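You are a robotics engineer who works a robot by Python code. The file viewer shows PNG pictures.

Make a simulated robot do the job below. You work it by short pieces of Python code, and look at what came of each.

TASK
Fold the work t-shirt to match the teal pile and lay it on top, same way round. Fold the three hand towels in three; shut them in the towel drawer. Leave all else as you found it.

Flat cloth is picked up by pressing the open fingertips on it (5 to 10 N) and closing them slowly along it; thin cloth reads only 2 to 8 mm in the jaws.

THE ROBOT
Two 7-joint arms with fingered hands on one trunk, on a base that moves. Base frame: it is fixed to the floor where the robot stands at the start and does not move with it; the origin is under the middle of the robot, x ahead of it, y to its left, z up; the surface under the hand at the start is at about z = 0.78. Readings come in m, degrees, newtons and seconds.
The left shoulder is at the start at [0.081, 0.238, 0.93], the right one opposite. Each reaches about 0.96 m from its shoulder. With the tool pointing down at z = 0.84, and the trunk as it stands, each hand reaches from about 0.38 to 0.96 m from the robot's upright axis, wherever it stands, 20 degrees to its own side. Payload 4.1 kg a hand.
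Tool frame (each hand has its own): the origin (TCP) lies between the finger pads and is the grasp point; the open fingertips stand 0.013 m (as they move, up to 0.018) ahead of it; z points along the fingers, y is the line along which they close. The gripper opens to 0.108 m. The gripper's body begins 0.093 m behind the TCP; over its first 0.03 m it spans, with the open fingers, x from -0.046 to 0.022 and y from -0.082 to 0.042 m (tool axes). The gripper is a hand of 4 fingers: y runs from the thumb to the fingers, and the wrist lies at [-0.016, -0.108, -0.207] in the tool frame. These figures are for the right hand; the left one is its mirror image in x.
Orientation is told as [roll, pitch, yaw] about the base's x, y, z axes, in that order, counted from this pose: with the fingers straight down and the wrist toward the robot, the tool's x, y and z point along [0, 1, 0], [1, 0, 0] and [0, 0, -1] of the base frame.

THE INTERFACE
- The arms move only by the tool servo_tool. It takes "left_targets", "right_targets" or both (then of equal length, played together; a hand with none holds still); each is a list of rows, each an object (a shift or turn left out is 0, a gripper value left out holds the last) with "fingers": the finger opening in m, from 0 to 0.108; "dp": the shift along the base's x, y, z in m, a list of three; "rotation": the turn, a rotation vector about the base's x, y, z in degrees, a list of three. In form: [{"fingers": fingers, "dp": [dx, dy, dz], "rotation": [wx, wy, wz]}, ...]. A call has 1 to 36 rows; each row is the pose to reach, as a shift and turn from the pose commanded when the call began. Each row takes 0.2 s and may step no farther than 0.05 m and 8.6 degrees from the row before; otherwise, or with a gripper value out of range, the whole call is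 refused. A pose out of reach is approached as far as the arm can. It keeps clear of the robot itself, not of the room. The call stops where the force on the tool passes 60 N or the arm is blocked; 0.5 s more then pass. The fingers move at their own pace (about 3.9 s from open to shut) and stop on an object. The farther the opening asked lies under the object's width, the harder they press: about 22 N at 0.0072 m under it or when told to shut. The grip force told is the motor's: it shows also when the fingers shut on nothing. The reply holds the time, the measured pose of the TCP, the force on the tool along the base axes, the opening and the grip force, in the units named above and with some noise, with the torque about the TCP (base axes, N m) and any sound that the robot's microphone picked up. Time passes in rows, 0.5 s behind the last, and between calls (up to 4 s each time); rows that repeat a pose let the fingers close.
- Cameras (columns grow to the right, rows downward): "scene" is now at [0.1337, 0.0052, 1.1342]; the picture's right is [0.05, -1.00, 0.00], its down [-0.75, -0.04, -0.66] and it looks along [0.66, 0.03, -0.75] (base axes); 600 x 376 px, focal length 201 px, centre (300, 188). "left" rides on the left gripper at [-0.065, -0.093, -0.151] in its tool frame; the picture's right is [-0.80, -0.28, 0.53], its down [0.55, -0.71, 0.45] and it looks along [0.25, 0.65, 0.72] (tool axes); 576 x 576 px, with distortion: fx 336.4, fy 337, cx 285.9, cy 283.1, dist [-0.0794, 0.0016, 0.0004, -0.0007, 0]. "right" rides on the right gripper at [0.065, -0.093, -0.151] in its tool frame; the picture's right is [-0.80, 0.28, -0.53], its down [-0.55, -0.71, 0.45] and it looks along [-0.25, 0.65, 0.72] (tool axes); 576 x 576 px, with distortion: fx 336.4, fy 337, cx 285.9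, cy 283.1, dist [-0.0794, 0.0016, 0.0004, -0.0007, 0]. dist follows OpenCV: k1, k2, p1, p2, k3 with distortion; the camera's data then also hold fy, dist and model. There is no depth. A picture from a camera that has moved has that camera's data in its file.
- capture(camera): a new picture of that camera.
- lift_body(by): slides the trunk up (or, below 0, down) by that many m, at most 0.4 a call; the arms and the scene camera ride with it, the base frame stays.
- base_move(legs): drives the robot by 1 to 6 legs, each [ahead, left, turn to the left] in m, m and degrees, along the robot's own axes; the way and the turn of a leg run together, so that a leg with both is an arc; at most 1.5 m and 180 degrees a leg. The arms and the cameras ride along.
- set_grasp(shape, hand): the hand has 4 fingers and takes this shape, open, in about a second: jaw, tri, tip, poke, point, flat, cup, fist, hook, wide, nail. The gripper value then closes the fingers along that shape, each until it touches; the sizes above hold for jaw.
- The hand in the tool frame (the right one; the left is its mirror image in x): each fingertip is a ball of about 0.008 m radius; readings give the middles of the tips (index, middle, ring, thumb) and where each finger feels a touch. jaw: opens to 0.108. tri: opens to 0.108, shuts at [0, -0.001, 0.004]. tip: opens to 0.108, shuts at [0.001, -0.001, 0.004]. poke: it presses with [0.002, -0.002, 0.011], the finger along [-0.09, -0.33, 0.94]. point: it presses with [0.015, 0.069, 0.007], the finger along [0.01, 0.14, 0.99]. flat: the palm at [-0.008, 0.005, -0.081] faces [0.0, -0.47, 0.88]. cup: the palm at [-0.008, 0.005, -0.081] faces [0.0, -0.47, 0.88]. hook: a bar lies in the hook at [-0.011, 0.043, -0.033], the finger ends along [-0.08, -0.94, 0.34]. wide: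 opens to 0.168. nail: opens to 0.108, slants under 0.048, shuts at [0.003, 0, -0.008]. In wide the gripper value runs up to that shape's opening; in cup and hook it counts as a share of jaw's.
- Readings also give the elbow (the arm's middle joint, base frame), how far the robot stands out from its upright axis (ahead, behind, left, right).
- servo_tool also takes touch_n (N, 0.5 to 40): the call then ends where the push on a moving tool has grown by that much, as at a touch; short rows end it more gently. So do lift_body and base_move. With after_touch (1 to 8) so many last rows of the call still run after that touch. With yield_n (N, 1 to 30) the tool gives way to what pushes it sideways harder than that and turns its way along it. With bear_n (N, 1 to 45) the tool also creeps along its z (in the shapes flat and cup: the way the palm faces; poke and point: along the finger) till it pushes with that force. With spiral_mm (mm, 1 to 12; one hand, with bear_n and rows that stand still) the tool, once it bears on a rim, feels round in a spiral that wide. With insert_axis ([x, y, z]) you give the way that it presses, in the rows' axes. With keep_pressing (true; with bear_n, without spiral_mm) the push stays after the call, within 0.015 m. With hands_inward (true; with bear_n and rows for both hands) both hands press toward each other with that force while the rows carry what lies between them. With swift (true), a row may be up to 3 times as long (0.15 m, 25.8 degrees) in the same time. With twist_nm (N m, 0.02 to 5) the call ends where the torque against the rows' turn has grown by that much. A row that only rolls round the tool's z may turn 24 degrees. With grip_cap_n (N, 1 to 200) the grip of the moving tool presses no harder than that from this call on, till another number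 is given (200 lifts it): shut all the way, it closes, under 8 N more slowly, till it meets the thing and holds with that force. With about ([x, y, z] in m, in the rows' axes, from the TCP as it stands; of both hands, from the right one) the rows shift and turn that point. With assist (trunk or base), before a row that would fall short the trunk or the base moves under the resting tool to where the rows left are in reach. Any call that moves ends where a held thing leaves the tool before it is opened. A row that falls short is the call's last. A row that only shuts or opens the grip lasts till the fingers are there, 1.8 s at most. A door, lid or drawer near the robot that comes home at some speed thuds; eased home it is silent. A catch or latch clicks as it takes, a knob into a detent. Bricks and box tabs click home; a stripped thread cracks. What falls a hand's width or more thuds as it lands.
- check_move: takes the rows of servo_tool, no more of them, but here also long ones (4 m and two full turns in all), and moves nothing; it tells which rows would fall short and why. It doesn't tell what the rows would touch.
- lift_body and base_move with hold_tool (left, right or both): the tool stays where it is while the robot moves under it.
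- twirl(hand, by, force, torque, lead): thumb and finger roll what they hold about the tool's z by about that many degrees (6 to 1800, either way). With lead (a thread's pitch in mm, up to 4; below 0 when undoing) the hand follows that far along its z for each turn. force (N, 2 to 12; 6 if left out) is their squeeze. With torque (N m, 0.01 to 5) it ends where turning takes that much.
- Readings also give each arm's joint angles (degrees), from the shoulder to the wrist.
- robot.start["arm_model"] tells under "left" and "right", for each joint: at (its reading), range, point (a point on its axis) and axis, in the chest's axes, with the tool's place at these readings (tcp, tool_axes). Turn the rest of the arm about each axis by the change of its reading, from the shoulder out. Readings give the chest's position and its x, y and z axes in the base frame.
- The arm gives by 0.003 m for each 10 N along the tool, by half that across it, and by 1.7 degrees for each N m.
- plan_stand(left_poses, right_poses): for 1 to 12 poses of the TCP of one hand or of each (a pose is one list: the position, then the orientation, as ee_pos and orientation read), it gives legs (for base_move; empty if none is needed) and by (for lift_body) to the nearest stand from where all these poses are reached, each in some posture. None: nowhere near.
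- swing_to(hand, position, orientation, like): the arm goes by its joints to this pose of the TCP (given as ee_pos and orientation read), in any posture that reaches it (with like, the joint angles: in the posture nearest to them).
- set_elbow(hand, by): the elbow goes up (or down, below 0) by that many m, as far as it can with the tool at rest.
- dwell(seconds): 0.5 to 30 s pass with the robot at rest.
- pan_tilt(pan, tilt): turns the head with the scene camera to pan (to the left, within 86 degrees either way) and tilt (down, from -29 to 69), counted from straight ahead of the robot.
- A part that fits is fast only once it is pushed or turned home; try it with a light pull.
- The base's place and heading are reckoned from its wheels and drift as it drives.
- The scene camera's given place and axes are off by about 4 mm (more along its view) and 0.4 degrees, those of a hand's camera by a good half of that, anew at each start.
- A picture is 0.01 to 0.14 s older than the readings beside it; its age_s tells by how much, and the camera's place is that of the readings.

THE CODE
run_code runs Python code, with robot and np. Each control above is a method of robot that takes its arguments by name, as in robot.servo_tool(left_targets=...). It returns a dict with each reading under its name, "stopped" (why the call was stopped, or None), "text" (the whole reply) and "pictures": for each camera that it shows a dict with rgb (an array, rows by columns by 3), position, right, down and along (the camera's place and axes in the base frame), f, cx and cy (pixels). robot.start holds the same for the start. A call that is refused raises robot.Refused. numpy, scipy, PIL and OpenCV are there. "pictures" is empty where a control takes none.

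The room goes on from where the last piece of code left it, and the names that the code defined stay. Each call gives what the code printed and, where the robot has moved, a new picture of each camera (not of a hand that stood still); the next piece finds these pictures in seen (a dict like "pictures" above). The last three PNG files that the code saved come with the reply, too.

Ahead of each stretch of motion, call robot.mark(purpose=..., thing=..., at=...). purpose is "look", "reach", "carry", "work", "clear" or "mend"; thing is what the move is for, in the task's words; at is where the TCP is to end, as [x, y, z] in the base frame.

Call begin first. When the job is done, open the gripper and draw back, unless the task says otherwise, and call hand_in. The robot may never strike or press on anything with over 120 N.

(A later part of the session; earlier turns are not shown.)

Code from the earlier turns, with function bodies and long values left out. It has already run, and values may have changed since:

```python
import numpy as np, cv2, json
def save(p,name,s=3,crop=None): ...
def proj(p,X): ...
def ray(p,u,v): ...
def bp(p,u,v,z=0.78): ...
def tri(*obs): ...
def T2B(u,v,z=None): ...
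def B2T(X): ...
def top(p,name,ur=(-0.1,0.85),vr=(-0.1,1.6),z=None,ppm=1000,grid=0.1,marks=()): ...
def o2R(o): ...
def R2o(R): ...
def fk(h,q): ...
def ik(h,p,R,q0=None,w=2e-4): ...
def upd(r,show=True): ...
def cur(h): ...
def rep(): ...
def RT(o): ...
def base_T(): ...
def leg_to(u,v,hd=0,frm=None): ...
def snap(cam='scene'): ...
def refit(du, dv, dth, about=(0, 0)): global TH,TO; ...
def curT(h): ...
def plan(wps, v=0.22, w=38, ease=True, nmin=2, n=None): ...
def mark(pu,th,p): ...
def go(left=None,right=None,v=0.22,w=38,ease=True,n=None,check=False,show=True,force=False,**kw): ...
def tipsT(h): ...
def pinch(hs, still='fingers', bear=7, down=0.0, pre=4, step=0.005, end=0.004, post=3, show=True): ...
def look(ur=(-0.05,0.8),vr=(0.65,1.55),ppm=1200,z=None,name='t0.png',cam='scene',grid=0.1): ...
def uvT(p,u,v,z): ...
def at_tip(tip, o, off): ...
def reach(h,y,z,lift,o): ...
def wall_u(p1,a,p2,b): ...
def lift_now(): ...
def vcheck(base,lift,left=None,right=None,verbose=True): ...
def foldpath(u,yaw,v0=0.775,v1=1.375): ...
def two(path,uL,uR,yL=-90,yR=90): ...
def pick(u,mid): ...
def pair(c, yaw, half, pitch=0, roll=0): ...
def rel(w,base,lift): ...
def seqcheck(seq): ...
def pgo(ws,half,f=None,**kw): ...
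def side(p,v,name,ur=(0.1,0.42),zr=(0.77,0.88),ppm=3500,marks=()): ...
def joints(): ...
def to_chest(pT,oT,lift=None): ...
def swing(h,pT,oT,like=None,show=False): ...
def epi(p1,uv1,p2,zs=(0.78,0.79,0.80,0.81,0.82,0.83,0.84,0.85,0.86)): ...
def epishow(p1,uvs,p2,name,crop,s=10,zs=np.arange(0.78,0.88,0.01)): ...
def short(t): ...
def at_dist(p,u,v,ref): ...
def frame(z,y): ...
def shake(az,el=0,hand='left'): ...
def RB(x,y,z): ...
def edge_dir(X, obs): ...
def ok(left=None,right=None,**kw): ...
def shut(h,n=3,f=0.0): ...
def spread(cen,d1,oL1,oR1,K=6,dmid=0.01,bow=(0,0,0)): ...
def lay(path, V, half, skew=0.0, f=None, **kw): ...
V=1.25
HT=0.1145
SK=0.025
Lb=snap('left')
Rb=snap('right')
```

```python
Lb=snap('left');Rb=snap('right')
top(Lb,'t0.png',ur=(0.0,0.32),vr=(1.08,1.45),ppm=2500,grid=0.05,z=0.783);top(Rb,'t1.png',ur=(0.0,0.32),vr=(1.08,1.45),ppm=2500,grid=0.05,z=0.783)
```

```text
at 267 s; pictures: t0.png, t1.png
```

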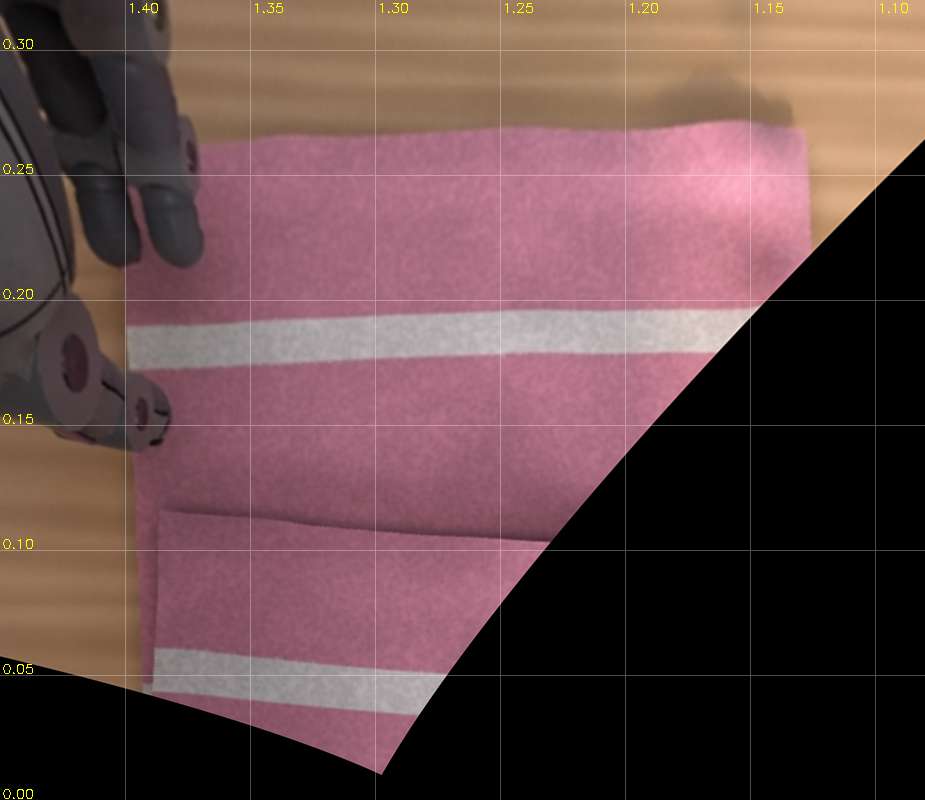

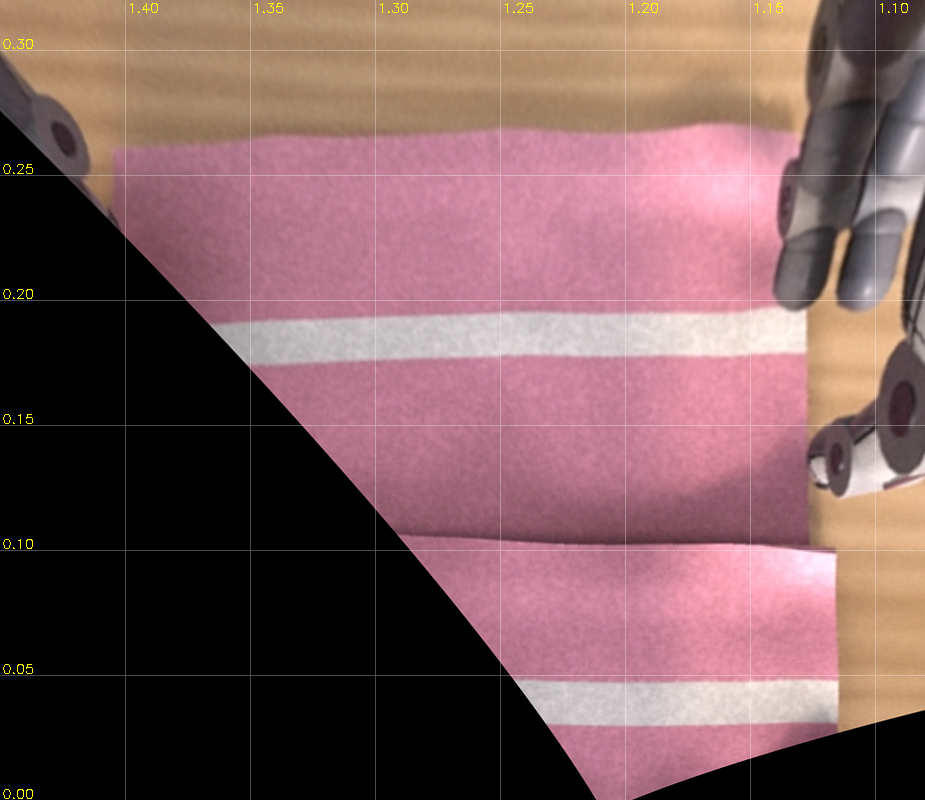

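```python
mark('reach','hand towel (pink)',(0.232,1.378,0.795))
go([((0.225,1.377,0.825),(0,-1,0),0.035),((0.231,1.378,0.797),(0,-1,0),0.035)],[((0.228,1.153,0.825),(0,-1,0),0.035),((0.237,1.154,0.797),(0,-1,0),0.035)],v=0.1,show=False)
mark('work','hand towel (pink)',(0.04,1.37,0.815))
pinch(['left','right'],still='thumb',pre=4,bear=7)
print(tipsT('left'));print(tipsT('right'))
```

```text
t=272.7 stop=None
  l T[0.2154 1.3786 0.7944] o[ 0.1 -1.3  0. ] F[1.4, 1.9, 6.3] op 0.0089 g 21.9
  r T[0.2217 1.1552 0.7945] o[ 0.2 -1.4 -0.1] F[3.4, 0.7, 8.0] op 0.0099 g 22.6
  left joints allow a turn about the tool's z of: [100.0, -50.0]
  right joints allow a turn about the tool's z of: [70.0, -100.0]
[[0.2288 1.3702 0.7911]
 [0.2283 1.3895 0.7908]
 [0.2238 1.4056 0.7946]
 [0.2121 1.3764 0.7941]]
[[0.2341 1.1633 0.7904]
 [0.2328 1.1446 0.7918]
 [0.2298 1.1278 0.7947]
 [0.2177 1.1571 0.7941]]
at 273 s; pictures: scene, right, left
```

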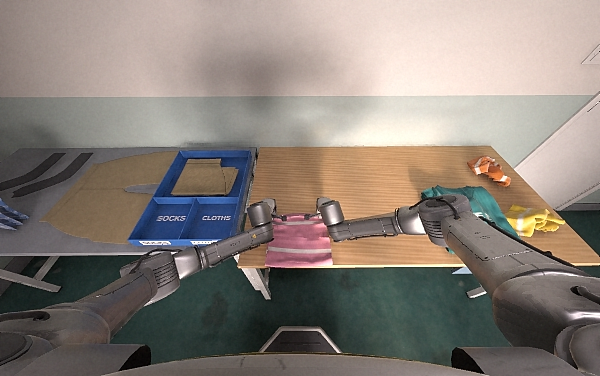

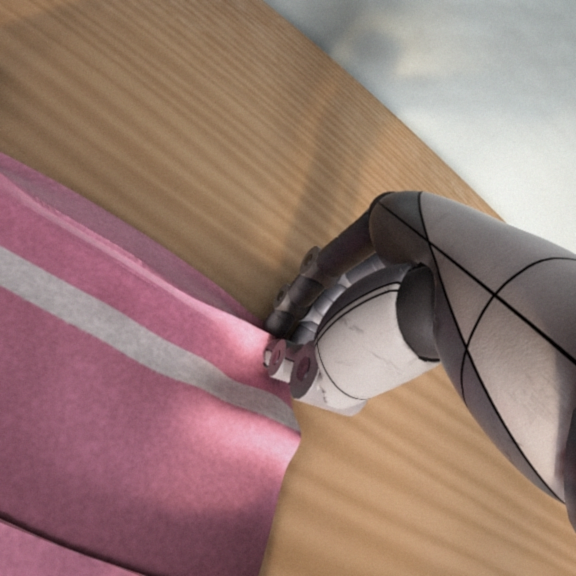

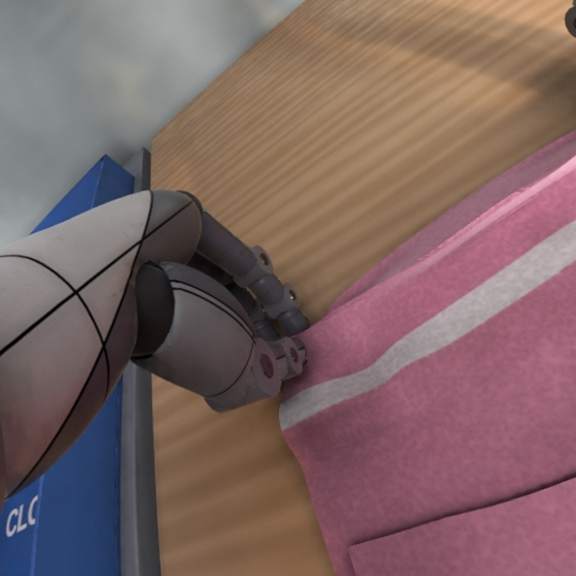

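```python
Lw=[((0.198,1.378,0.82),(0,-1,0)),((0.165,1.376,0.858),),((0.12,1.374,0.882),(0,-5,0)),((0.068,1.371,0.86),(0,-10,0)),((0.036,1.369,0.82),(0,-12,0))]
Rw=[((0.203,1.154,0.82),(0,-1,0)),((0.168,1.152,0.86),),((0.12,1.149,0.885),(0,-5,0)),((0.066,1.146,0.862),(0,-10,0)),((0.033,1.144,0.82),(0,-12,0))]
go(Lw,Rw,v=0.1)
Pb=look(z=0.79,ur=(-0.15,0.35),vr=(1.0,1.5),ppm=1800,grid=0.05)
```

```text
t=276.9 stop=None
  l T[0.0366 1.369  0.817 ] o[ -0.  -11.6   0.1] F[0.0, 0.6, 2.2] op 0.0057 g 21.5
  r T[0.0322 1.1433 0.8168] o[ -0.1 -11.9  -0.2] F[1.4, -0.1, 1.2] op 0.0082 g 22.2
  left joints allow a turn about the tool's z of: [360.0, -60.0]
  right joints allow a turn about the tool's z of: [80.0, -360.0]
at 277 s; pictures: scene, right, left, t0.png
```

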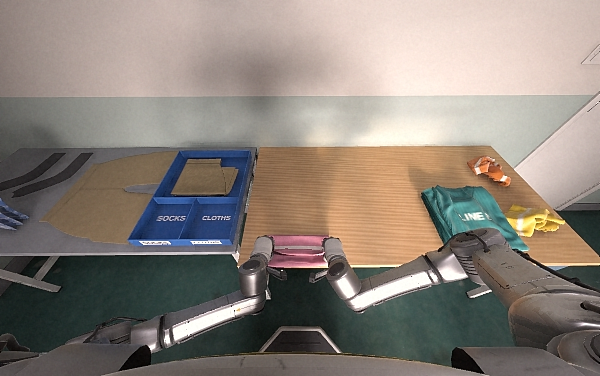

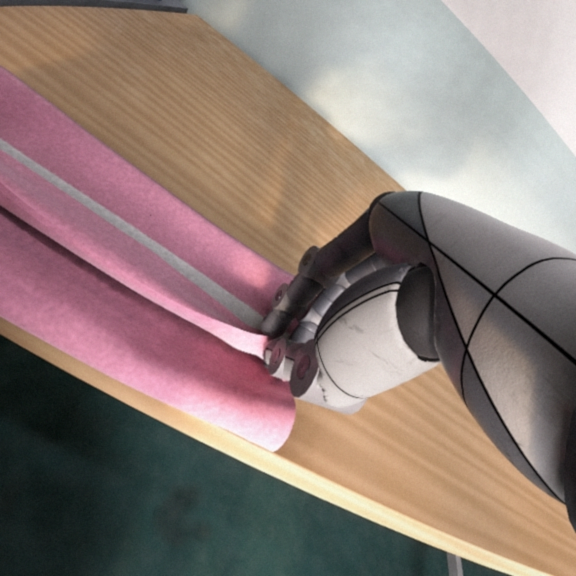

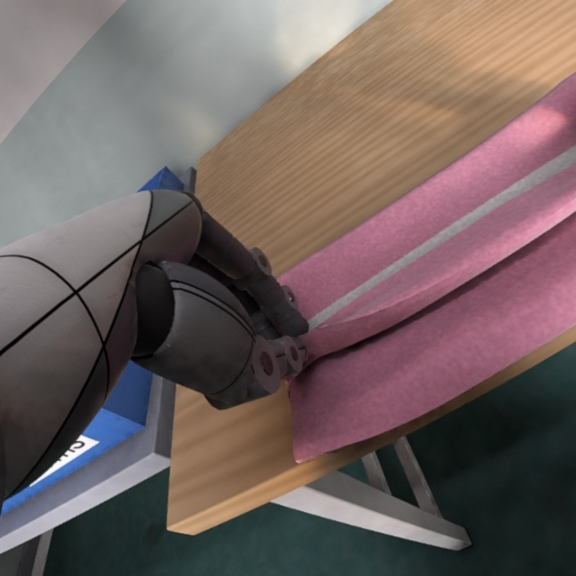

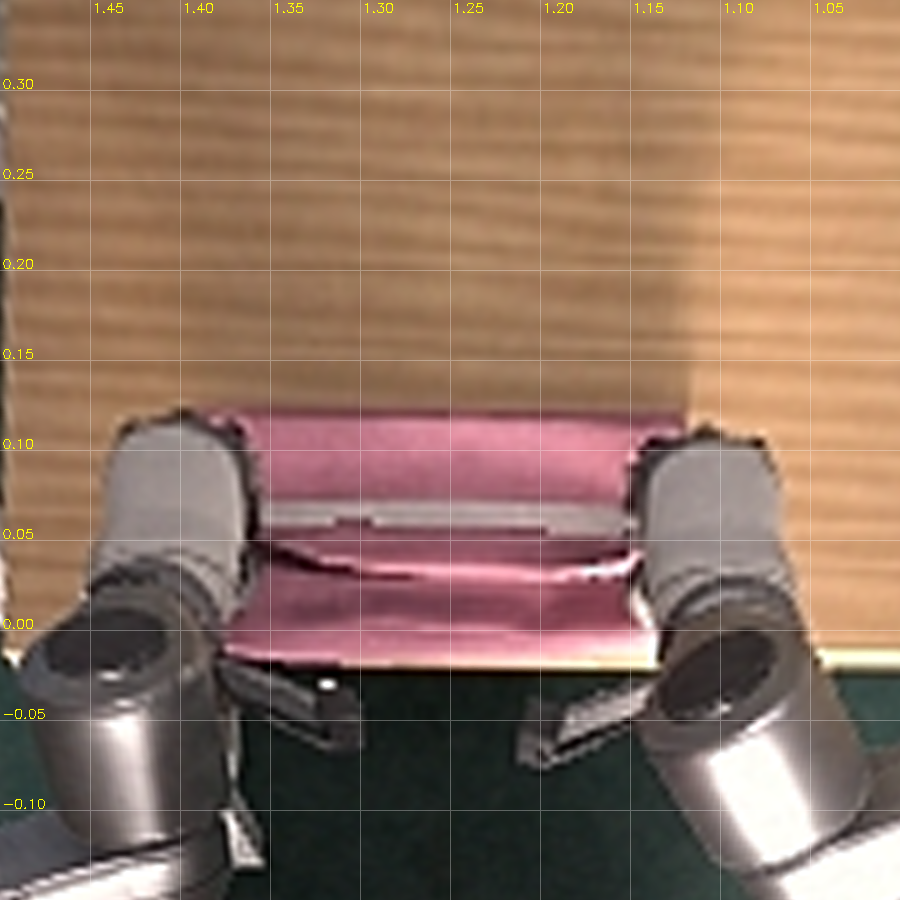

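```python
mark('clear','hand towel (pink)',(-0.03,1.38,0.90))
go([((0.036,1.369,0.811),(0,-10,0))],[((0.033,1.144,0.811),(0,-10,0))],v=0.04,show=False)
go([((0.026,1.369,0.812),(0,-8,0),0.03)],[((0.023,1.144,0.812),(0,-8,0),0.03)],n=5,ease=False,show=False)
go([((0.0,1.369,0.818),(0,-3,0),0.034),((-0.02,1.375,0.86),(0,0,0),0.04),((0.0,1.40,0.95),(0,0,0),0.04)],[((-0.003,1.144,0.818),(0,-3,0),0.034),((-0.02,1.13,0.86),(0,0,0),0.04),((0.0,1.08,0.95),(0,0,0),0.04)],v=0.09)
Pb=look(z=0.79,ur=(-0.15,0.35),vr=(1.0,1.5),ppm=1800,grid=0.05)
```

```text
t=282.9 stop=None
  l T[-0.0002  1.399   0.9503] o[ 0.1  0.  -0.2] F[-0.6, 1.4, 0.9] op 0.0386 g 0.1
  r T[-0.0002  1.0802  0.9496] o[ 0.3  0.3 -0.1] F[0.2, 0.0, -1.1] op 0.0405 g 0.2
  left joints allow a turn about the tool's z of: [320.0, -70.0]
  right joints allow a turn about the tool's z of: [60.0, -360.0]
at 283 s; pictures: scene, right, left, t0.png
```

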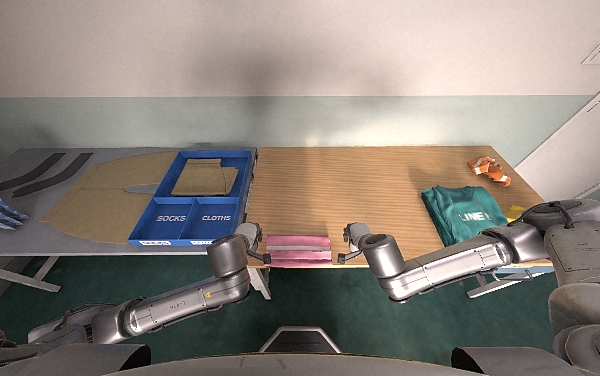

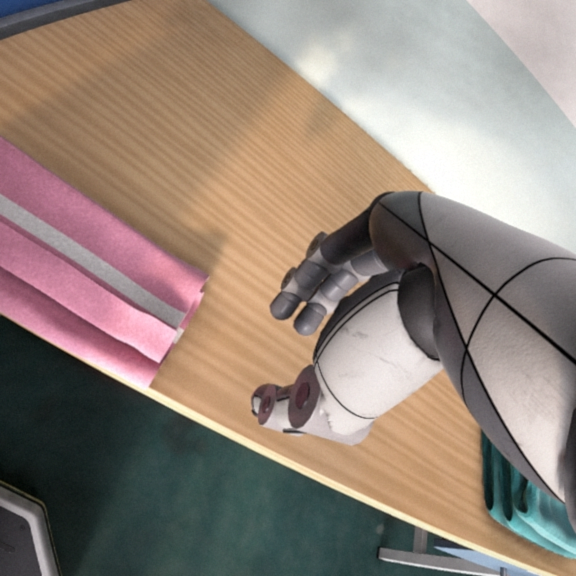

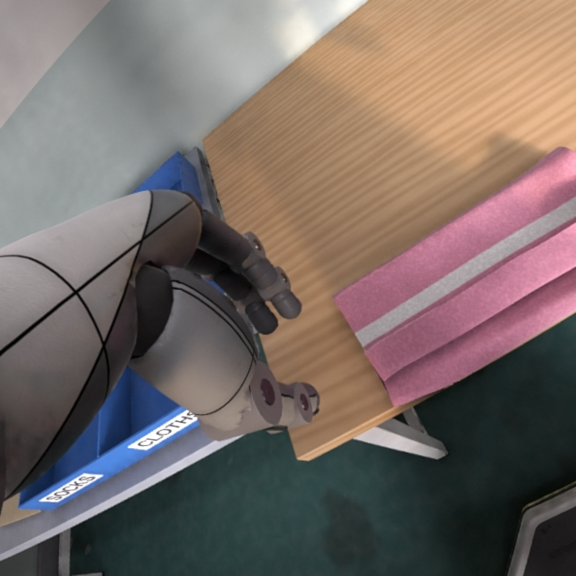

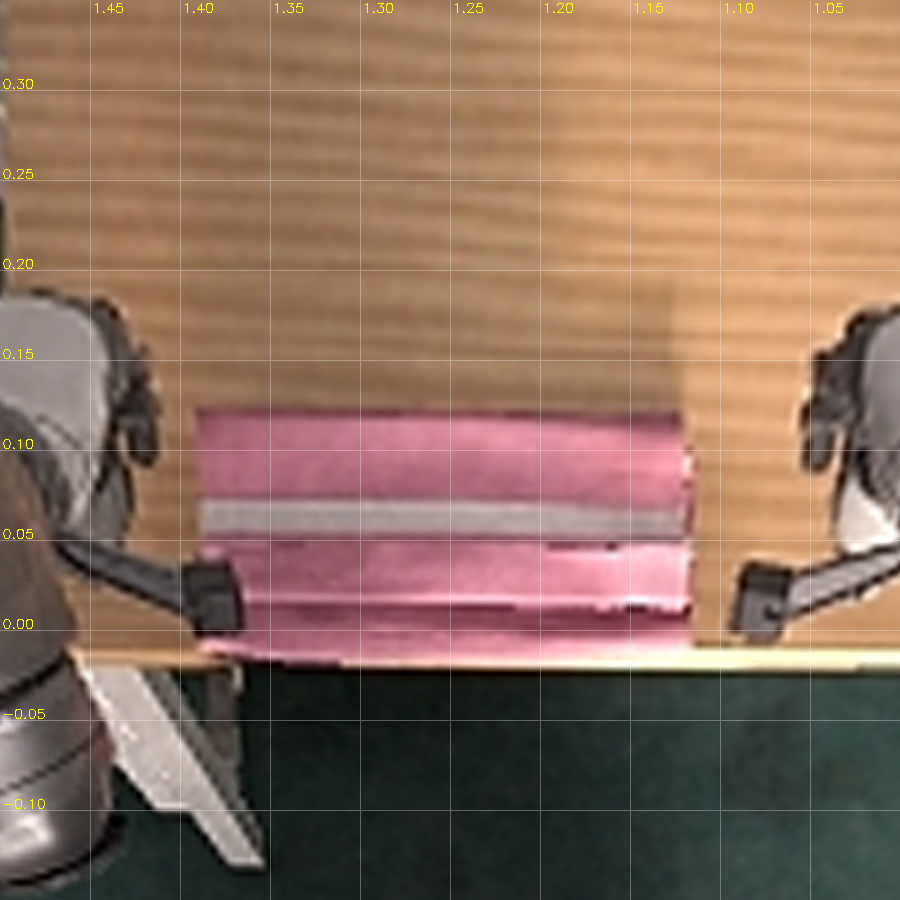

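```python
Lb=snap('left');Rb=snap('right')
save(Rb,'c0.png',6,(60,240,230,410));save(Lb,'c1.png',6,(320,260,490,430))
epishow(Rb,[(176,331),(160,363)],Pb,'c2.png',(300,230,345,275),20,zs=np.arange(0.78,0.83,0.01))
side(Rb,1.12,'c0.png',ur=(-0.05,0.16),zr=(0.76,0.83),ppm=5000)
```

```text
at 283 s; pictures: c1.png, c2.png, c0.png
```

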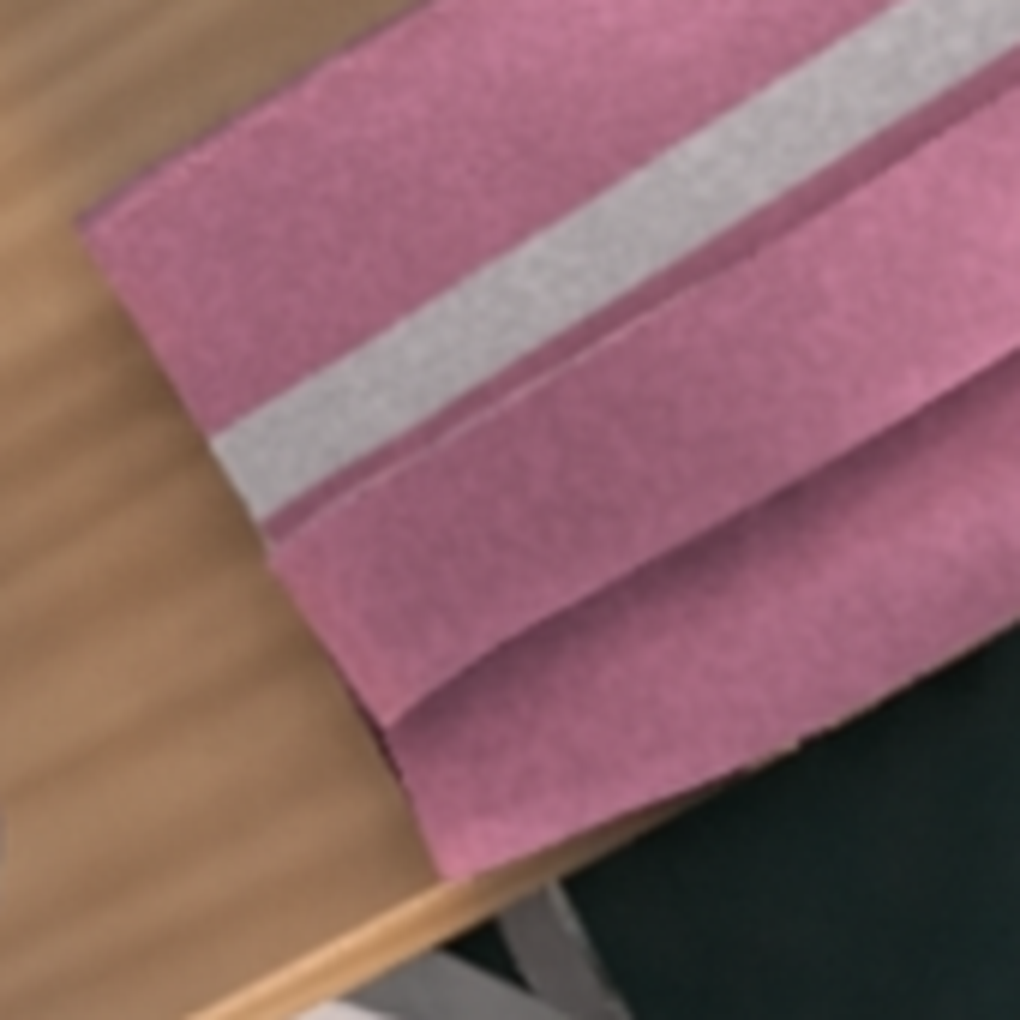

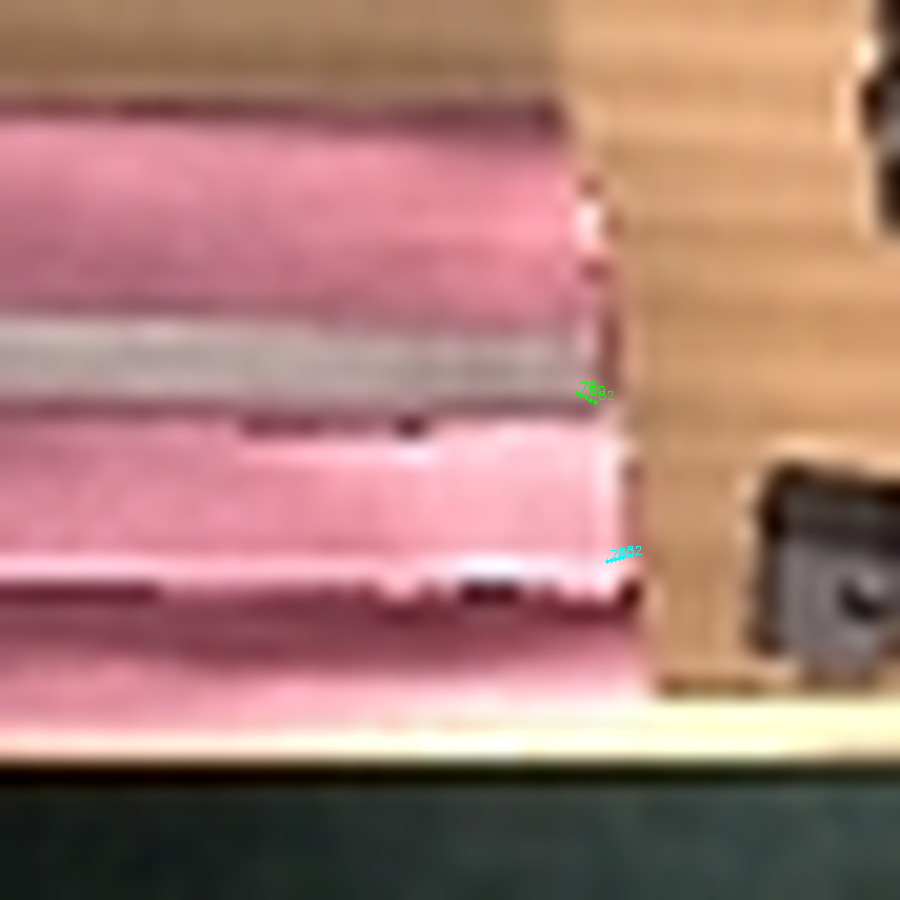

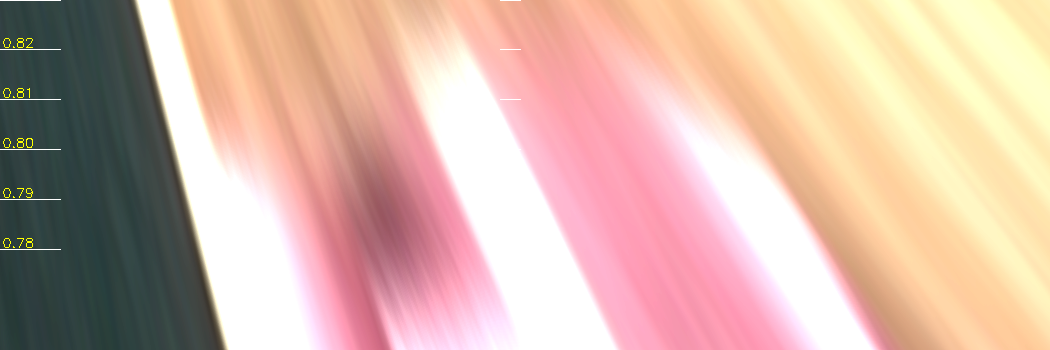

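```python
o=(0,18,0);fL=(0.0,0.0278,0.004)
pts=[(0.07,0.84),(0.068,0.799),(0.035,0.80),(0.0,0.802),(-0.03,0.805),(-0.04,0.86)]
Lw=[(at_tip((u,1.335,z),o,fL),o) for u,z in pts];Rw=[(at_tip((u,1.17,z),o,fL),o) for u,z in pts]
mark('work','hand towel (pink)',Lw[-2][0])
go(Lw[:2],Rw[:2],v=0.14,show=False);go(Lw[2:],Rw[2:],v=0.07)
Pb=look(z=0.79,ur=(-0.15,0.35),vr=(1.0,1.5),ppm=1800,grid=0.05)
```

```text
t=288.6 stop=None
  l T[-0.0653  1.3353  0.8721] o[ 0.1 18.   0.2] F[0.0, 0.8, 0.9] op 0.0391 g 0.0
  r T[-0.0649  1.1702  0.8724] o[-0.2 18.1 -0. ] F[0.8, 1.1, -3.3] op 0.0412 g 0.0
  left joints allow a turn about the tool's z of: [260.0, -20.0]
  right joints allow a turn about the tool's z of: [40.0, -290.0]
at 289 s; pictures: scene, right, left, t0.png
```

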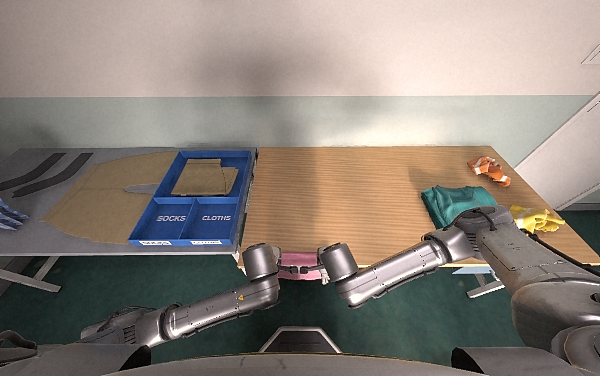

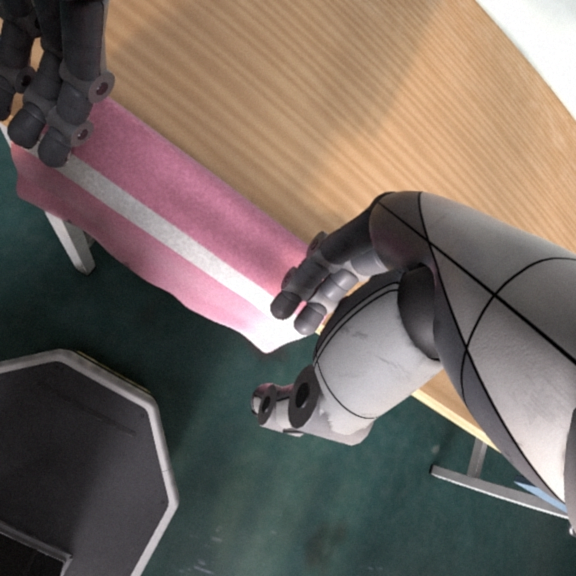

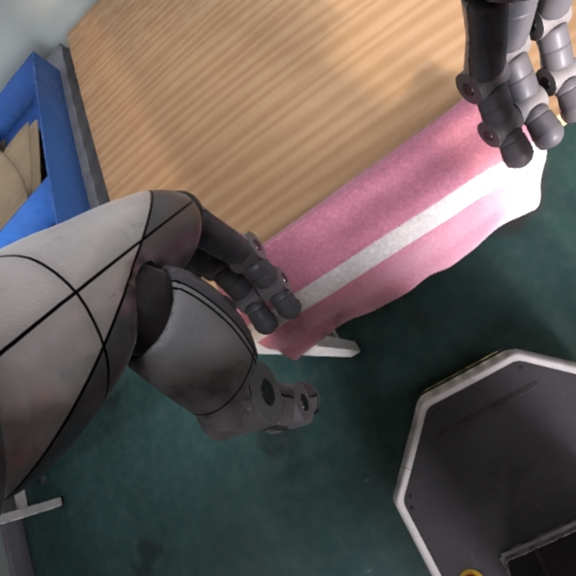

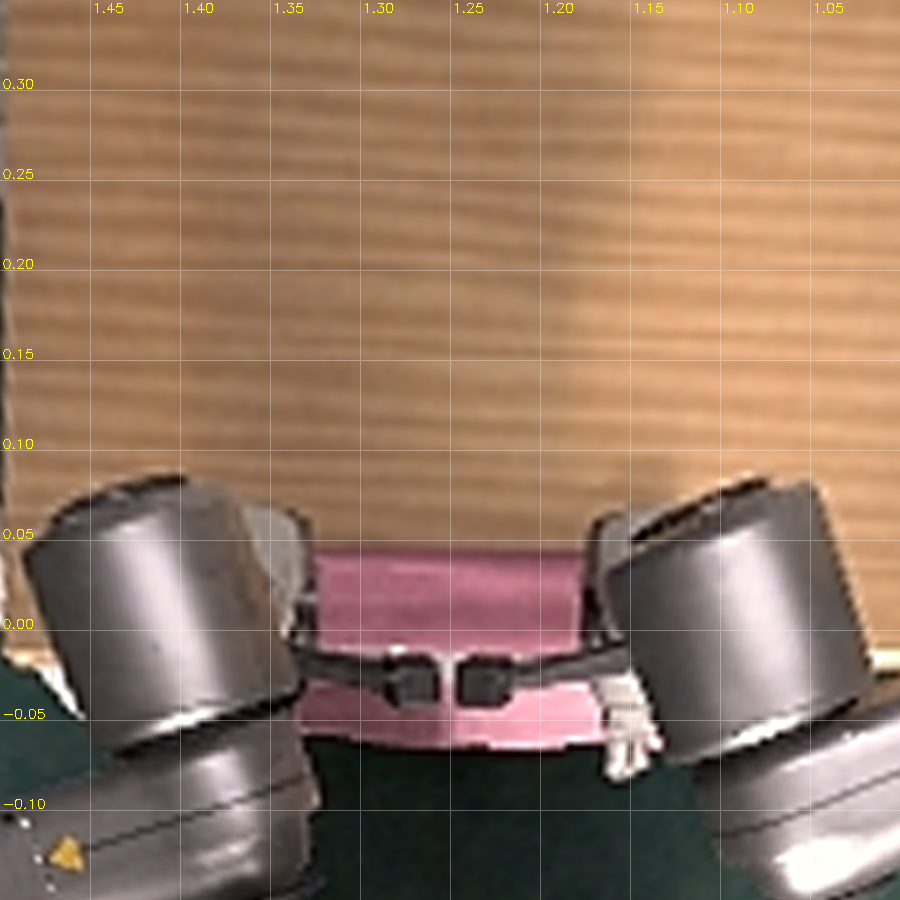

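```python
o=(0,8,0)
pts=[(0.0,0.86),(0.022,0.83),(0.024,0.799)]
Lw=[(at_tip((u,1.35,z),o,fL),o) for u,z in pts];Rw=[(at_tip((u,1.16,z),o,fL),o) for u,z in pts]
mark('mend','hand towel (pink)',(0.05,1.35,0.80))
go(Lw,Rw,v=0.08)
print(tipsT('left'));print(tipsT('right'))
```

```text
t=291.1 stop=None
  l T[-0.0025  1.349   0.8069] o[-0.1  8.3 -0.1] F[1.2, 0.4, 3.5] op 0.0386 g 0.0
  r T[-0.0028  1.16    0.807 ] o[0.  7.8 0.1] F[2.0, 1.4, 2.6] op 0.0401 g 0.0
  left joints allow a turn about the tool's z of: [100.0, -30.0]
  right joints allow a turn about the tool's z of: [50.0, -360.0]
[[ 0.0234  1.3399  0.7992]
 [ 0.0236  1.359   0.7987]
 [ 0.0246  1.3757  0.8035]
 [-0.0301  1.3516  0.808 ]]
[[ 0.0236  1.1692  0.8   ]
 [ 0.0233  1.15    0.7989]
 [ 0.025   1.1329  0.8036]
 [-0.0316  1.1576  0.8075]]
at 291 s; pictures: scene, right, left
```

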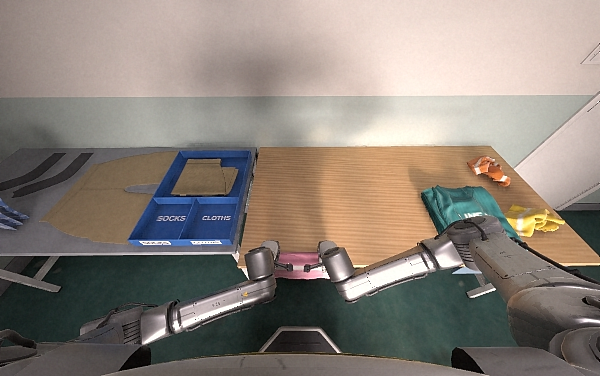

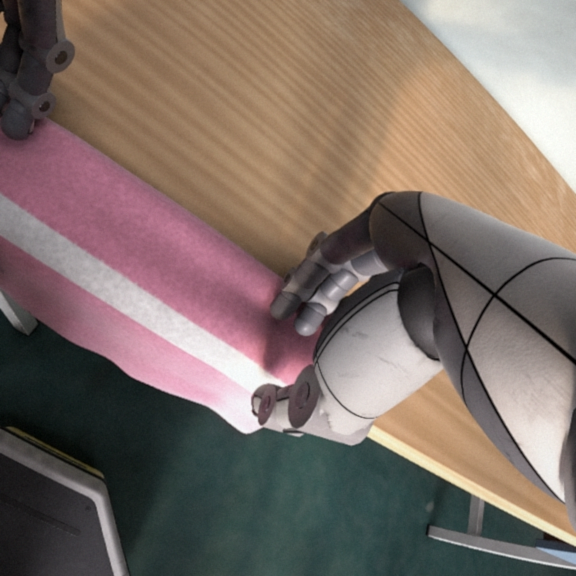

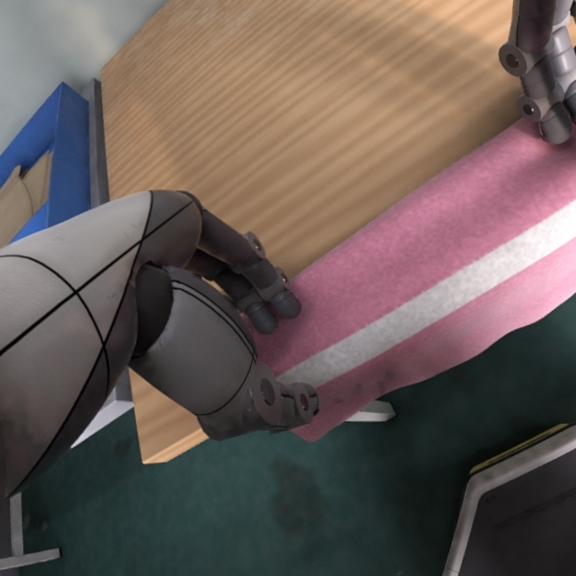

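```python
pL,_=curT('left');pR,_=curT('right')
go([((pL[0]+0.056,pL[1],pL[2]),None)],[((pR[0]+0.056,pR[1],pR[2]),None)],v=0.04,bear_n=3)
pL,_=curT('left');pR,_=curT('right')
mark('clear','hand towel (pink)',(0.08,1.42,0.97))
go([((pL[0],pL[1],0.85),None),((0.08,1.43,0.97),(0,0,0))],[((pR[0],pR[1],0.85),None),((0.08,1.05,0.97),(0,0,0))],v=0.14)
Pb=look(z=0.79,ur=(-0.15,0.35),vr=(1.0,1.5),ppm=1800,grid=0.05)
```

```text
t=293.5 stop=None
  l T[0.0524 1.3489 0.8053] o[-0.1  8.3  0. ] F[-2.9, 0.6, 6.0] op 0.0391 g 0.0
  r T[0.0524 1.1605 0.8042] o[0.1 7.7 0. ] F[-1.6, -0.9, 4.6] op 0.0403 g 0.0
  left joints allow a turn about the tool's z of: [80.0, -30.0]
  right joints allow a turn about the tool's z of: [50.0, -360.0]
t=296.1 stop=None
  l T[0.0809 1.4304 0.9688] o[ 0.2  0.  -0.1] F[-1.2, 1.1, 0.0] op 0.0391 g 0.0
  r T[0.0804 1.0493 0.9685] o[0.1 0.4 0.1] F[0.4, 0.5, -0.2] op 0.0407 g 0.1
  left joints allow a turn about the tool's z of: [310.0, -70.0]
  right joints allow a turn about the tool's z of: [80.0, -360.0]
at 296 s; pictures: scene, right, left, t0.png
```

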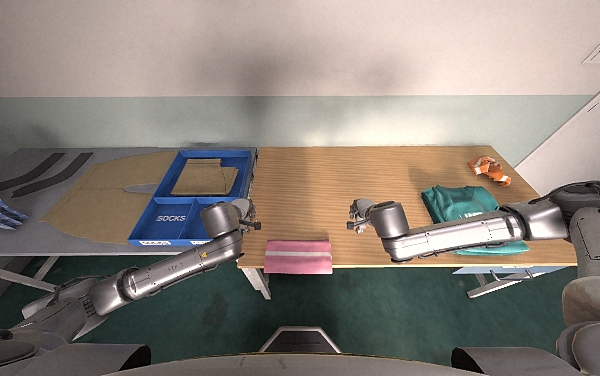

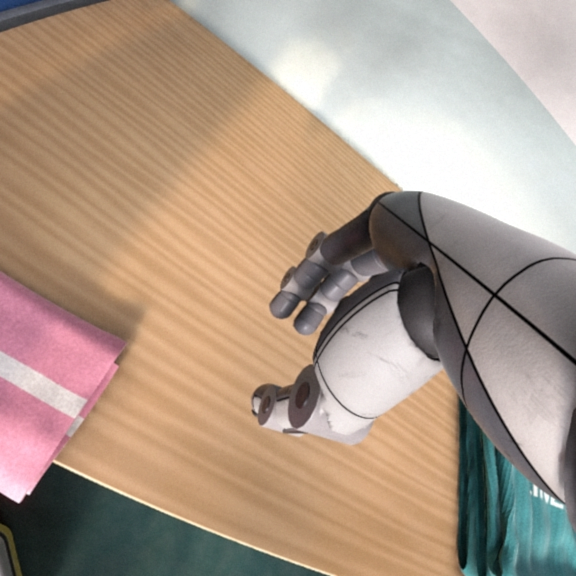

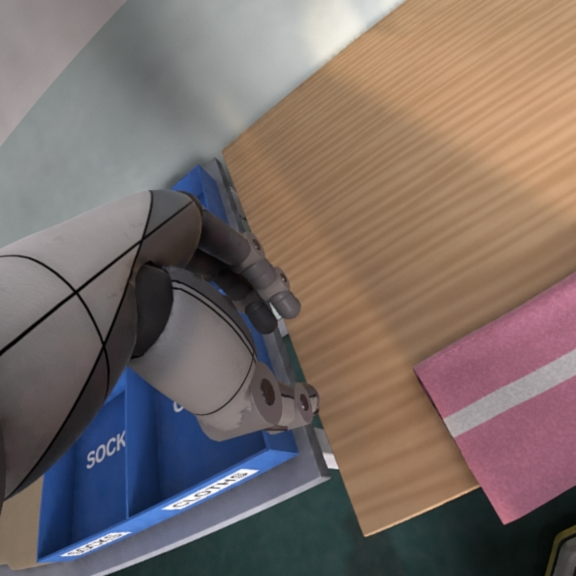

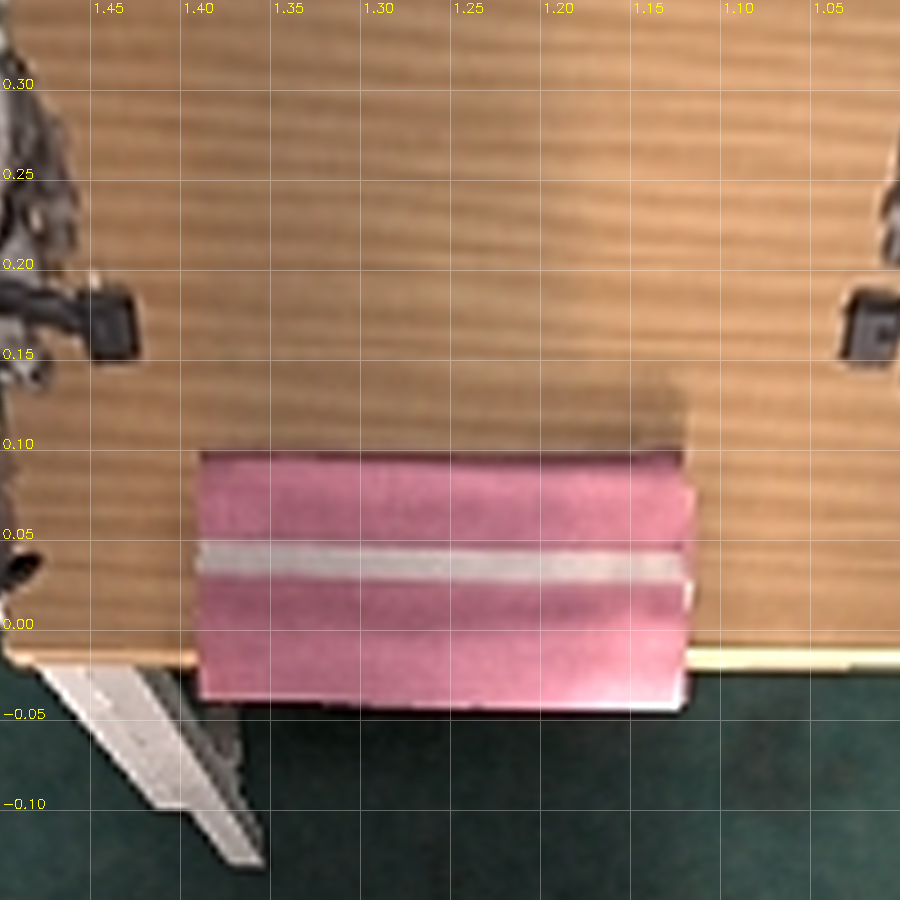

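```python
mark('reach','hand towel (orange)',(0.38,0.06,0.90))
upd(robot.base_move(legs=[leg_to(-0.30,0.33,12)]),False);print(base_T())
go(None,[((0.30,0.12,0.95),(0,-10,20)),((0.385,0.055,0.90),(0,-22,35))],v=0.18);joints()
Pb=look(z=0.78,ur=(-0.1,0.8),vr=(-0.1,0.8),ppm=1200,grid=0.1);Rb=snap('right')
save(Rb,'c0.png',3,(0,60,400,420))
```

```text
[-0.2995  0.3264 11.65  ]
t=304.5 stop=None
  l T[0.1534 0.6109 0.9688] o[ 0.2  0.  12. ] F[-1.8, 0.6, 0.0] op 0.0391 g 0.0
  r T[0.3855 0.0559 0.9   ] o[ -0.1 -21.9  34.9] F[0.6, -1.6, 1.2] op 0.0407 g 0.0
  right joints allow a turn about the tool's z of: [10.0, -280.0]
left [17.2, 42.6, -54.0, 126.8, 3.9, -83.1, 68.2] elbow [-0.2005  0.8341  1.124 ]
right [7.2, 50.5, -26.7, 73.1, -62.5, 17.3, 108.1] elbow [-0.0569 -0.1538  1.153 ]
at 305 s; pictures: scene, right, left, t0.png, c0.png
```

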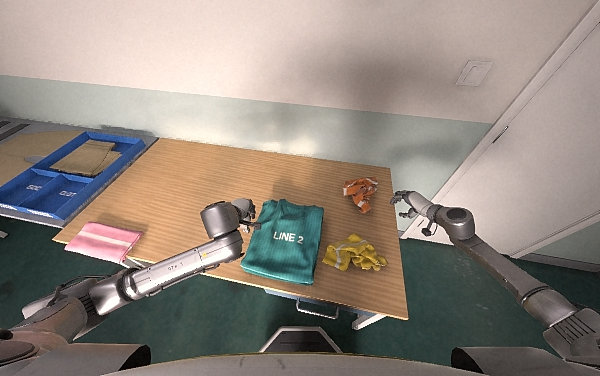

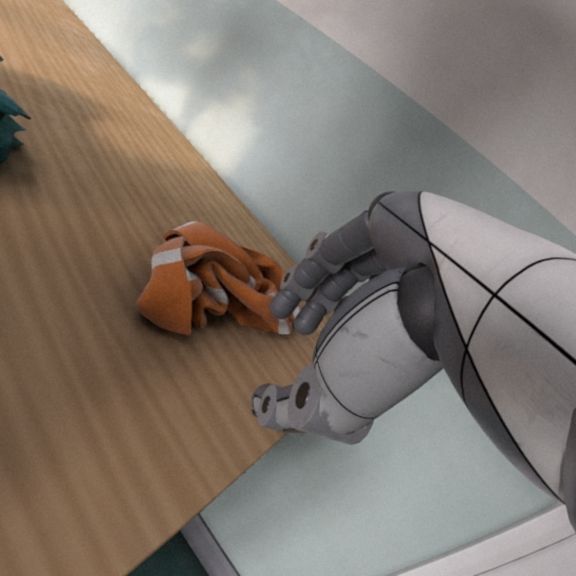

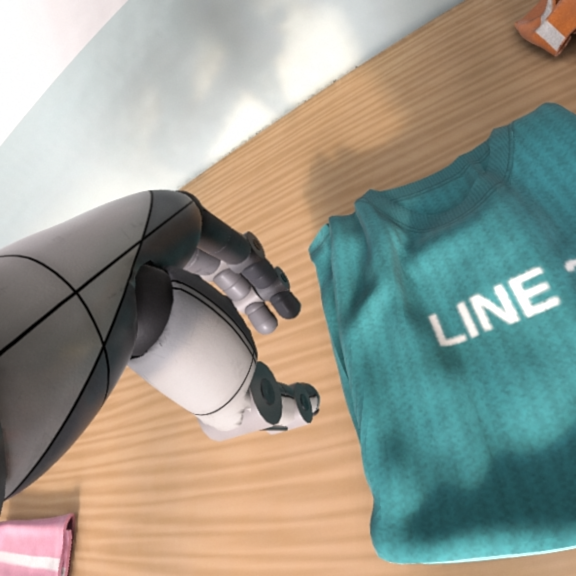

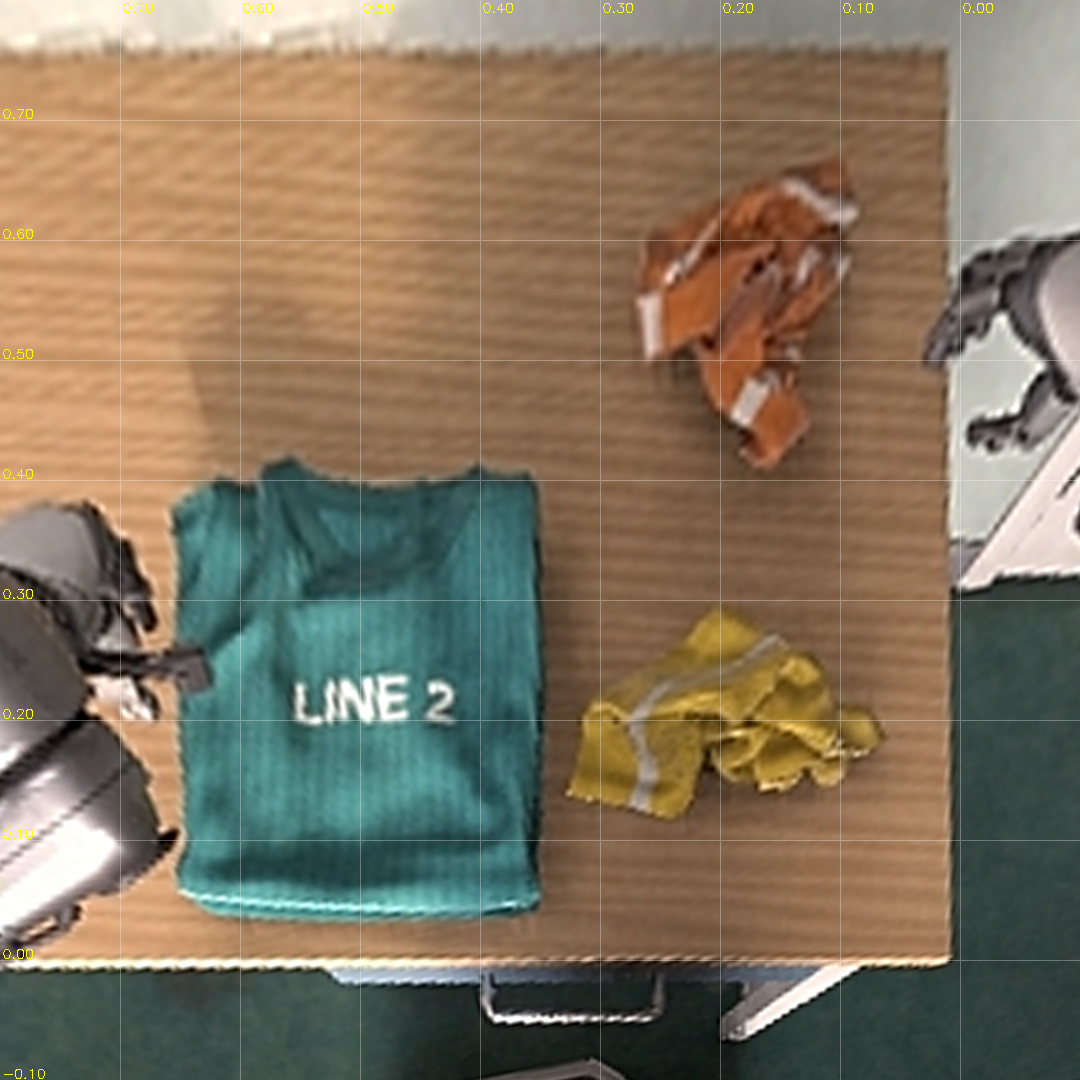

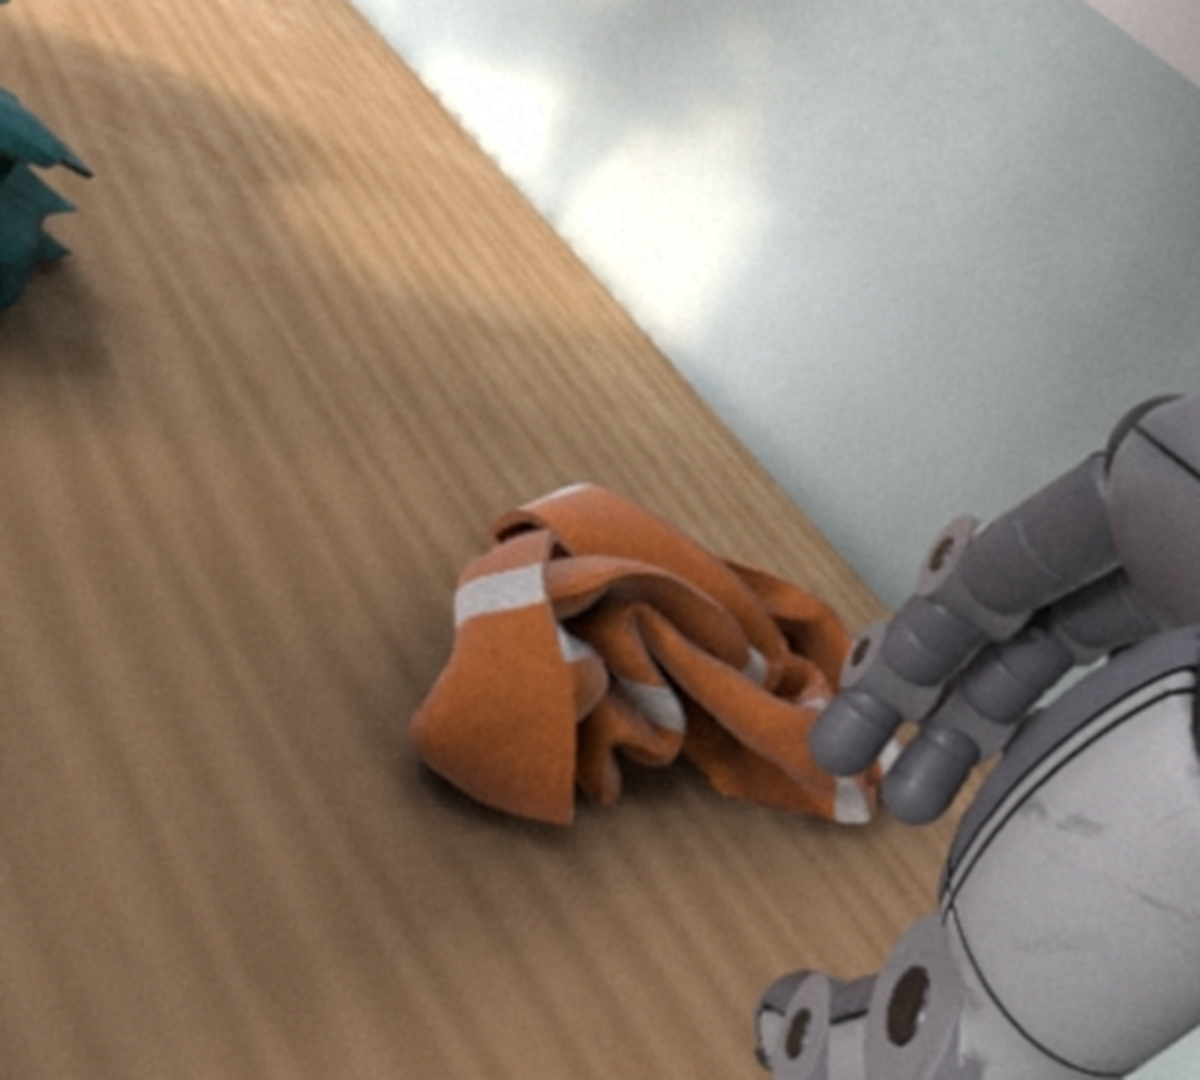

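```python
epishow(Rb,[(190.7,335),(181.7,249),(183,261),(137,304),(190,285)],Pb,'c1.png',(335,170,390,225),20,zs=np.arange(0.78,0.86,0.01))
for uv in [(190.7,335),(181.7,249),(137,304),(190,285)]: print(uv,[(z,B2T(bp(Rb,*uv,z))[:2].round(3).tolist()) for z in (0.785,0.80,0.815,0.83,0.845)])
```

```text
(190.7, 335) [(0.785, [0.451, 0.139]), (0.8, [0.436, 0.131]), (0.815, [0.421, 0.124]), (0.83, [0.406, 0.116]), (0.845, [0.391, 0.108])]
(181.7, 249) [(0.785, [0.519, 0.255]), (0.8, [0.499, 0.24]), (0.815, [0.48, 0.224]), (0.83, [0.46, 0.209]), (0.845, [0.44, 0.193])]
(137, 304) [(0.785, [0.417, 0.184]), (0.8, [0.405, 0.173]), (0.815, [0.392, 0.163]), (0.83, [0.379, 0.152]), (0.845, [0.367, 0.141])]
(190, 285) [(0.785, [0.492, 0.198]), (0.8, [0.475, 0.187]), (0.815, [0.457, 0.175]), (0.83, [0.439, 0.163]), (0.845, [0.421, 0.152])]
at 305 s; pictures: c1.png
```

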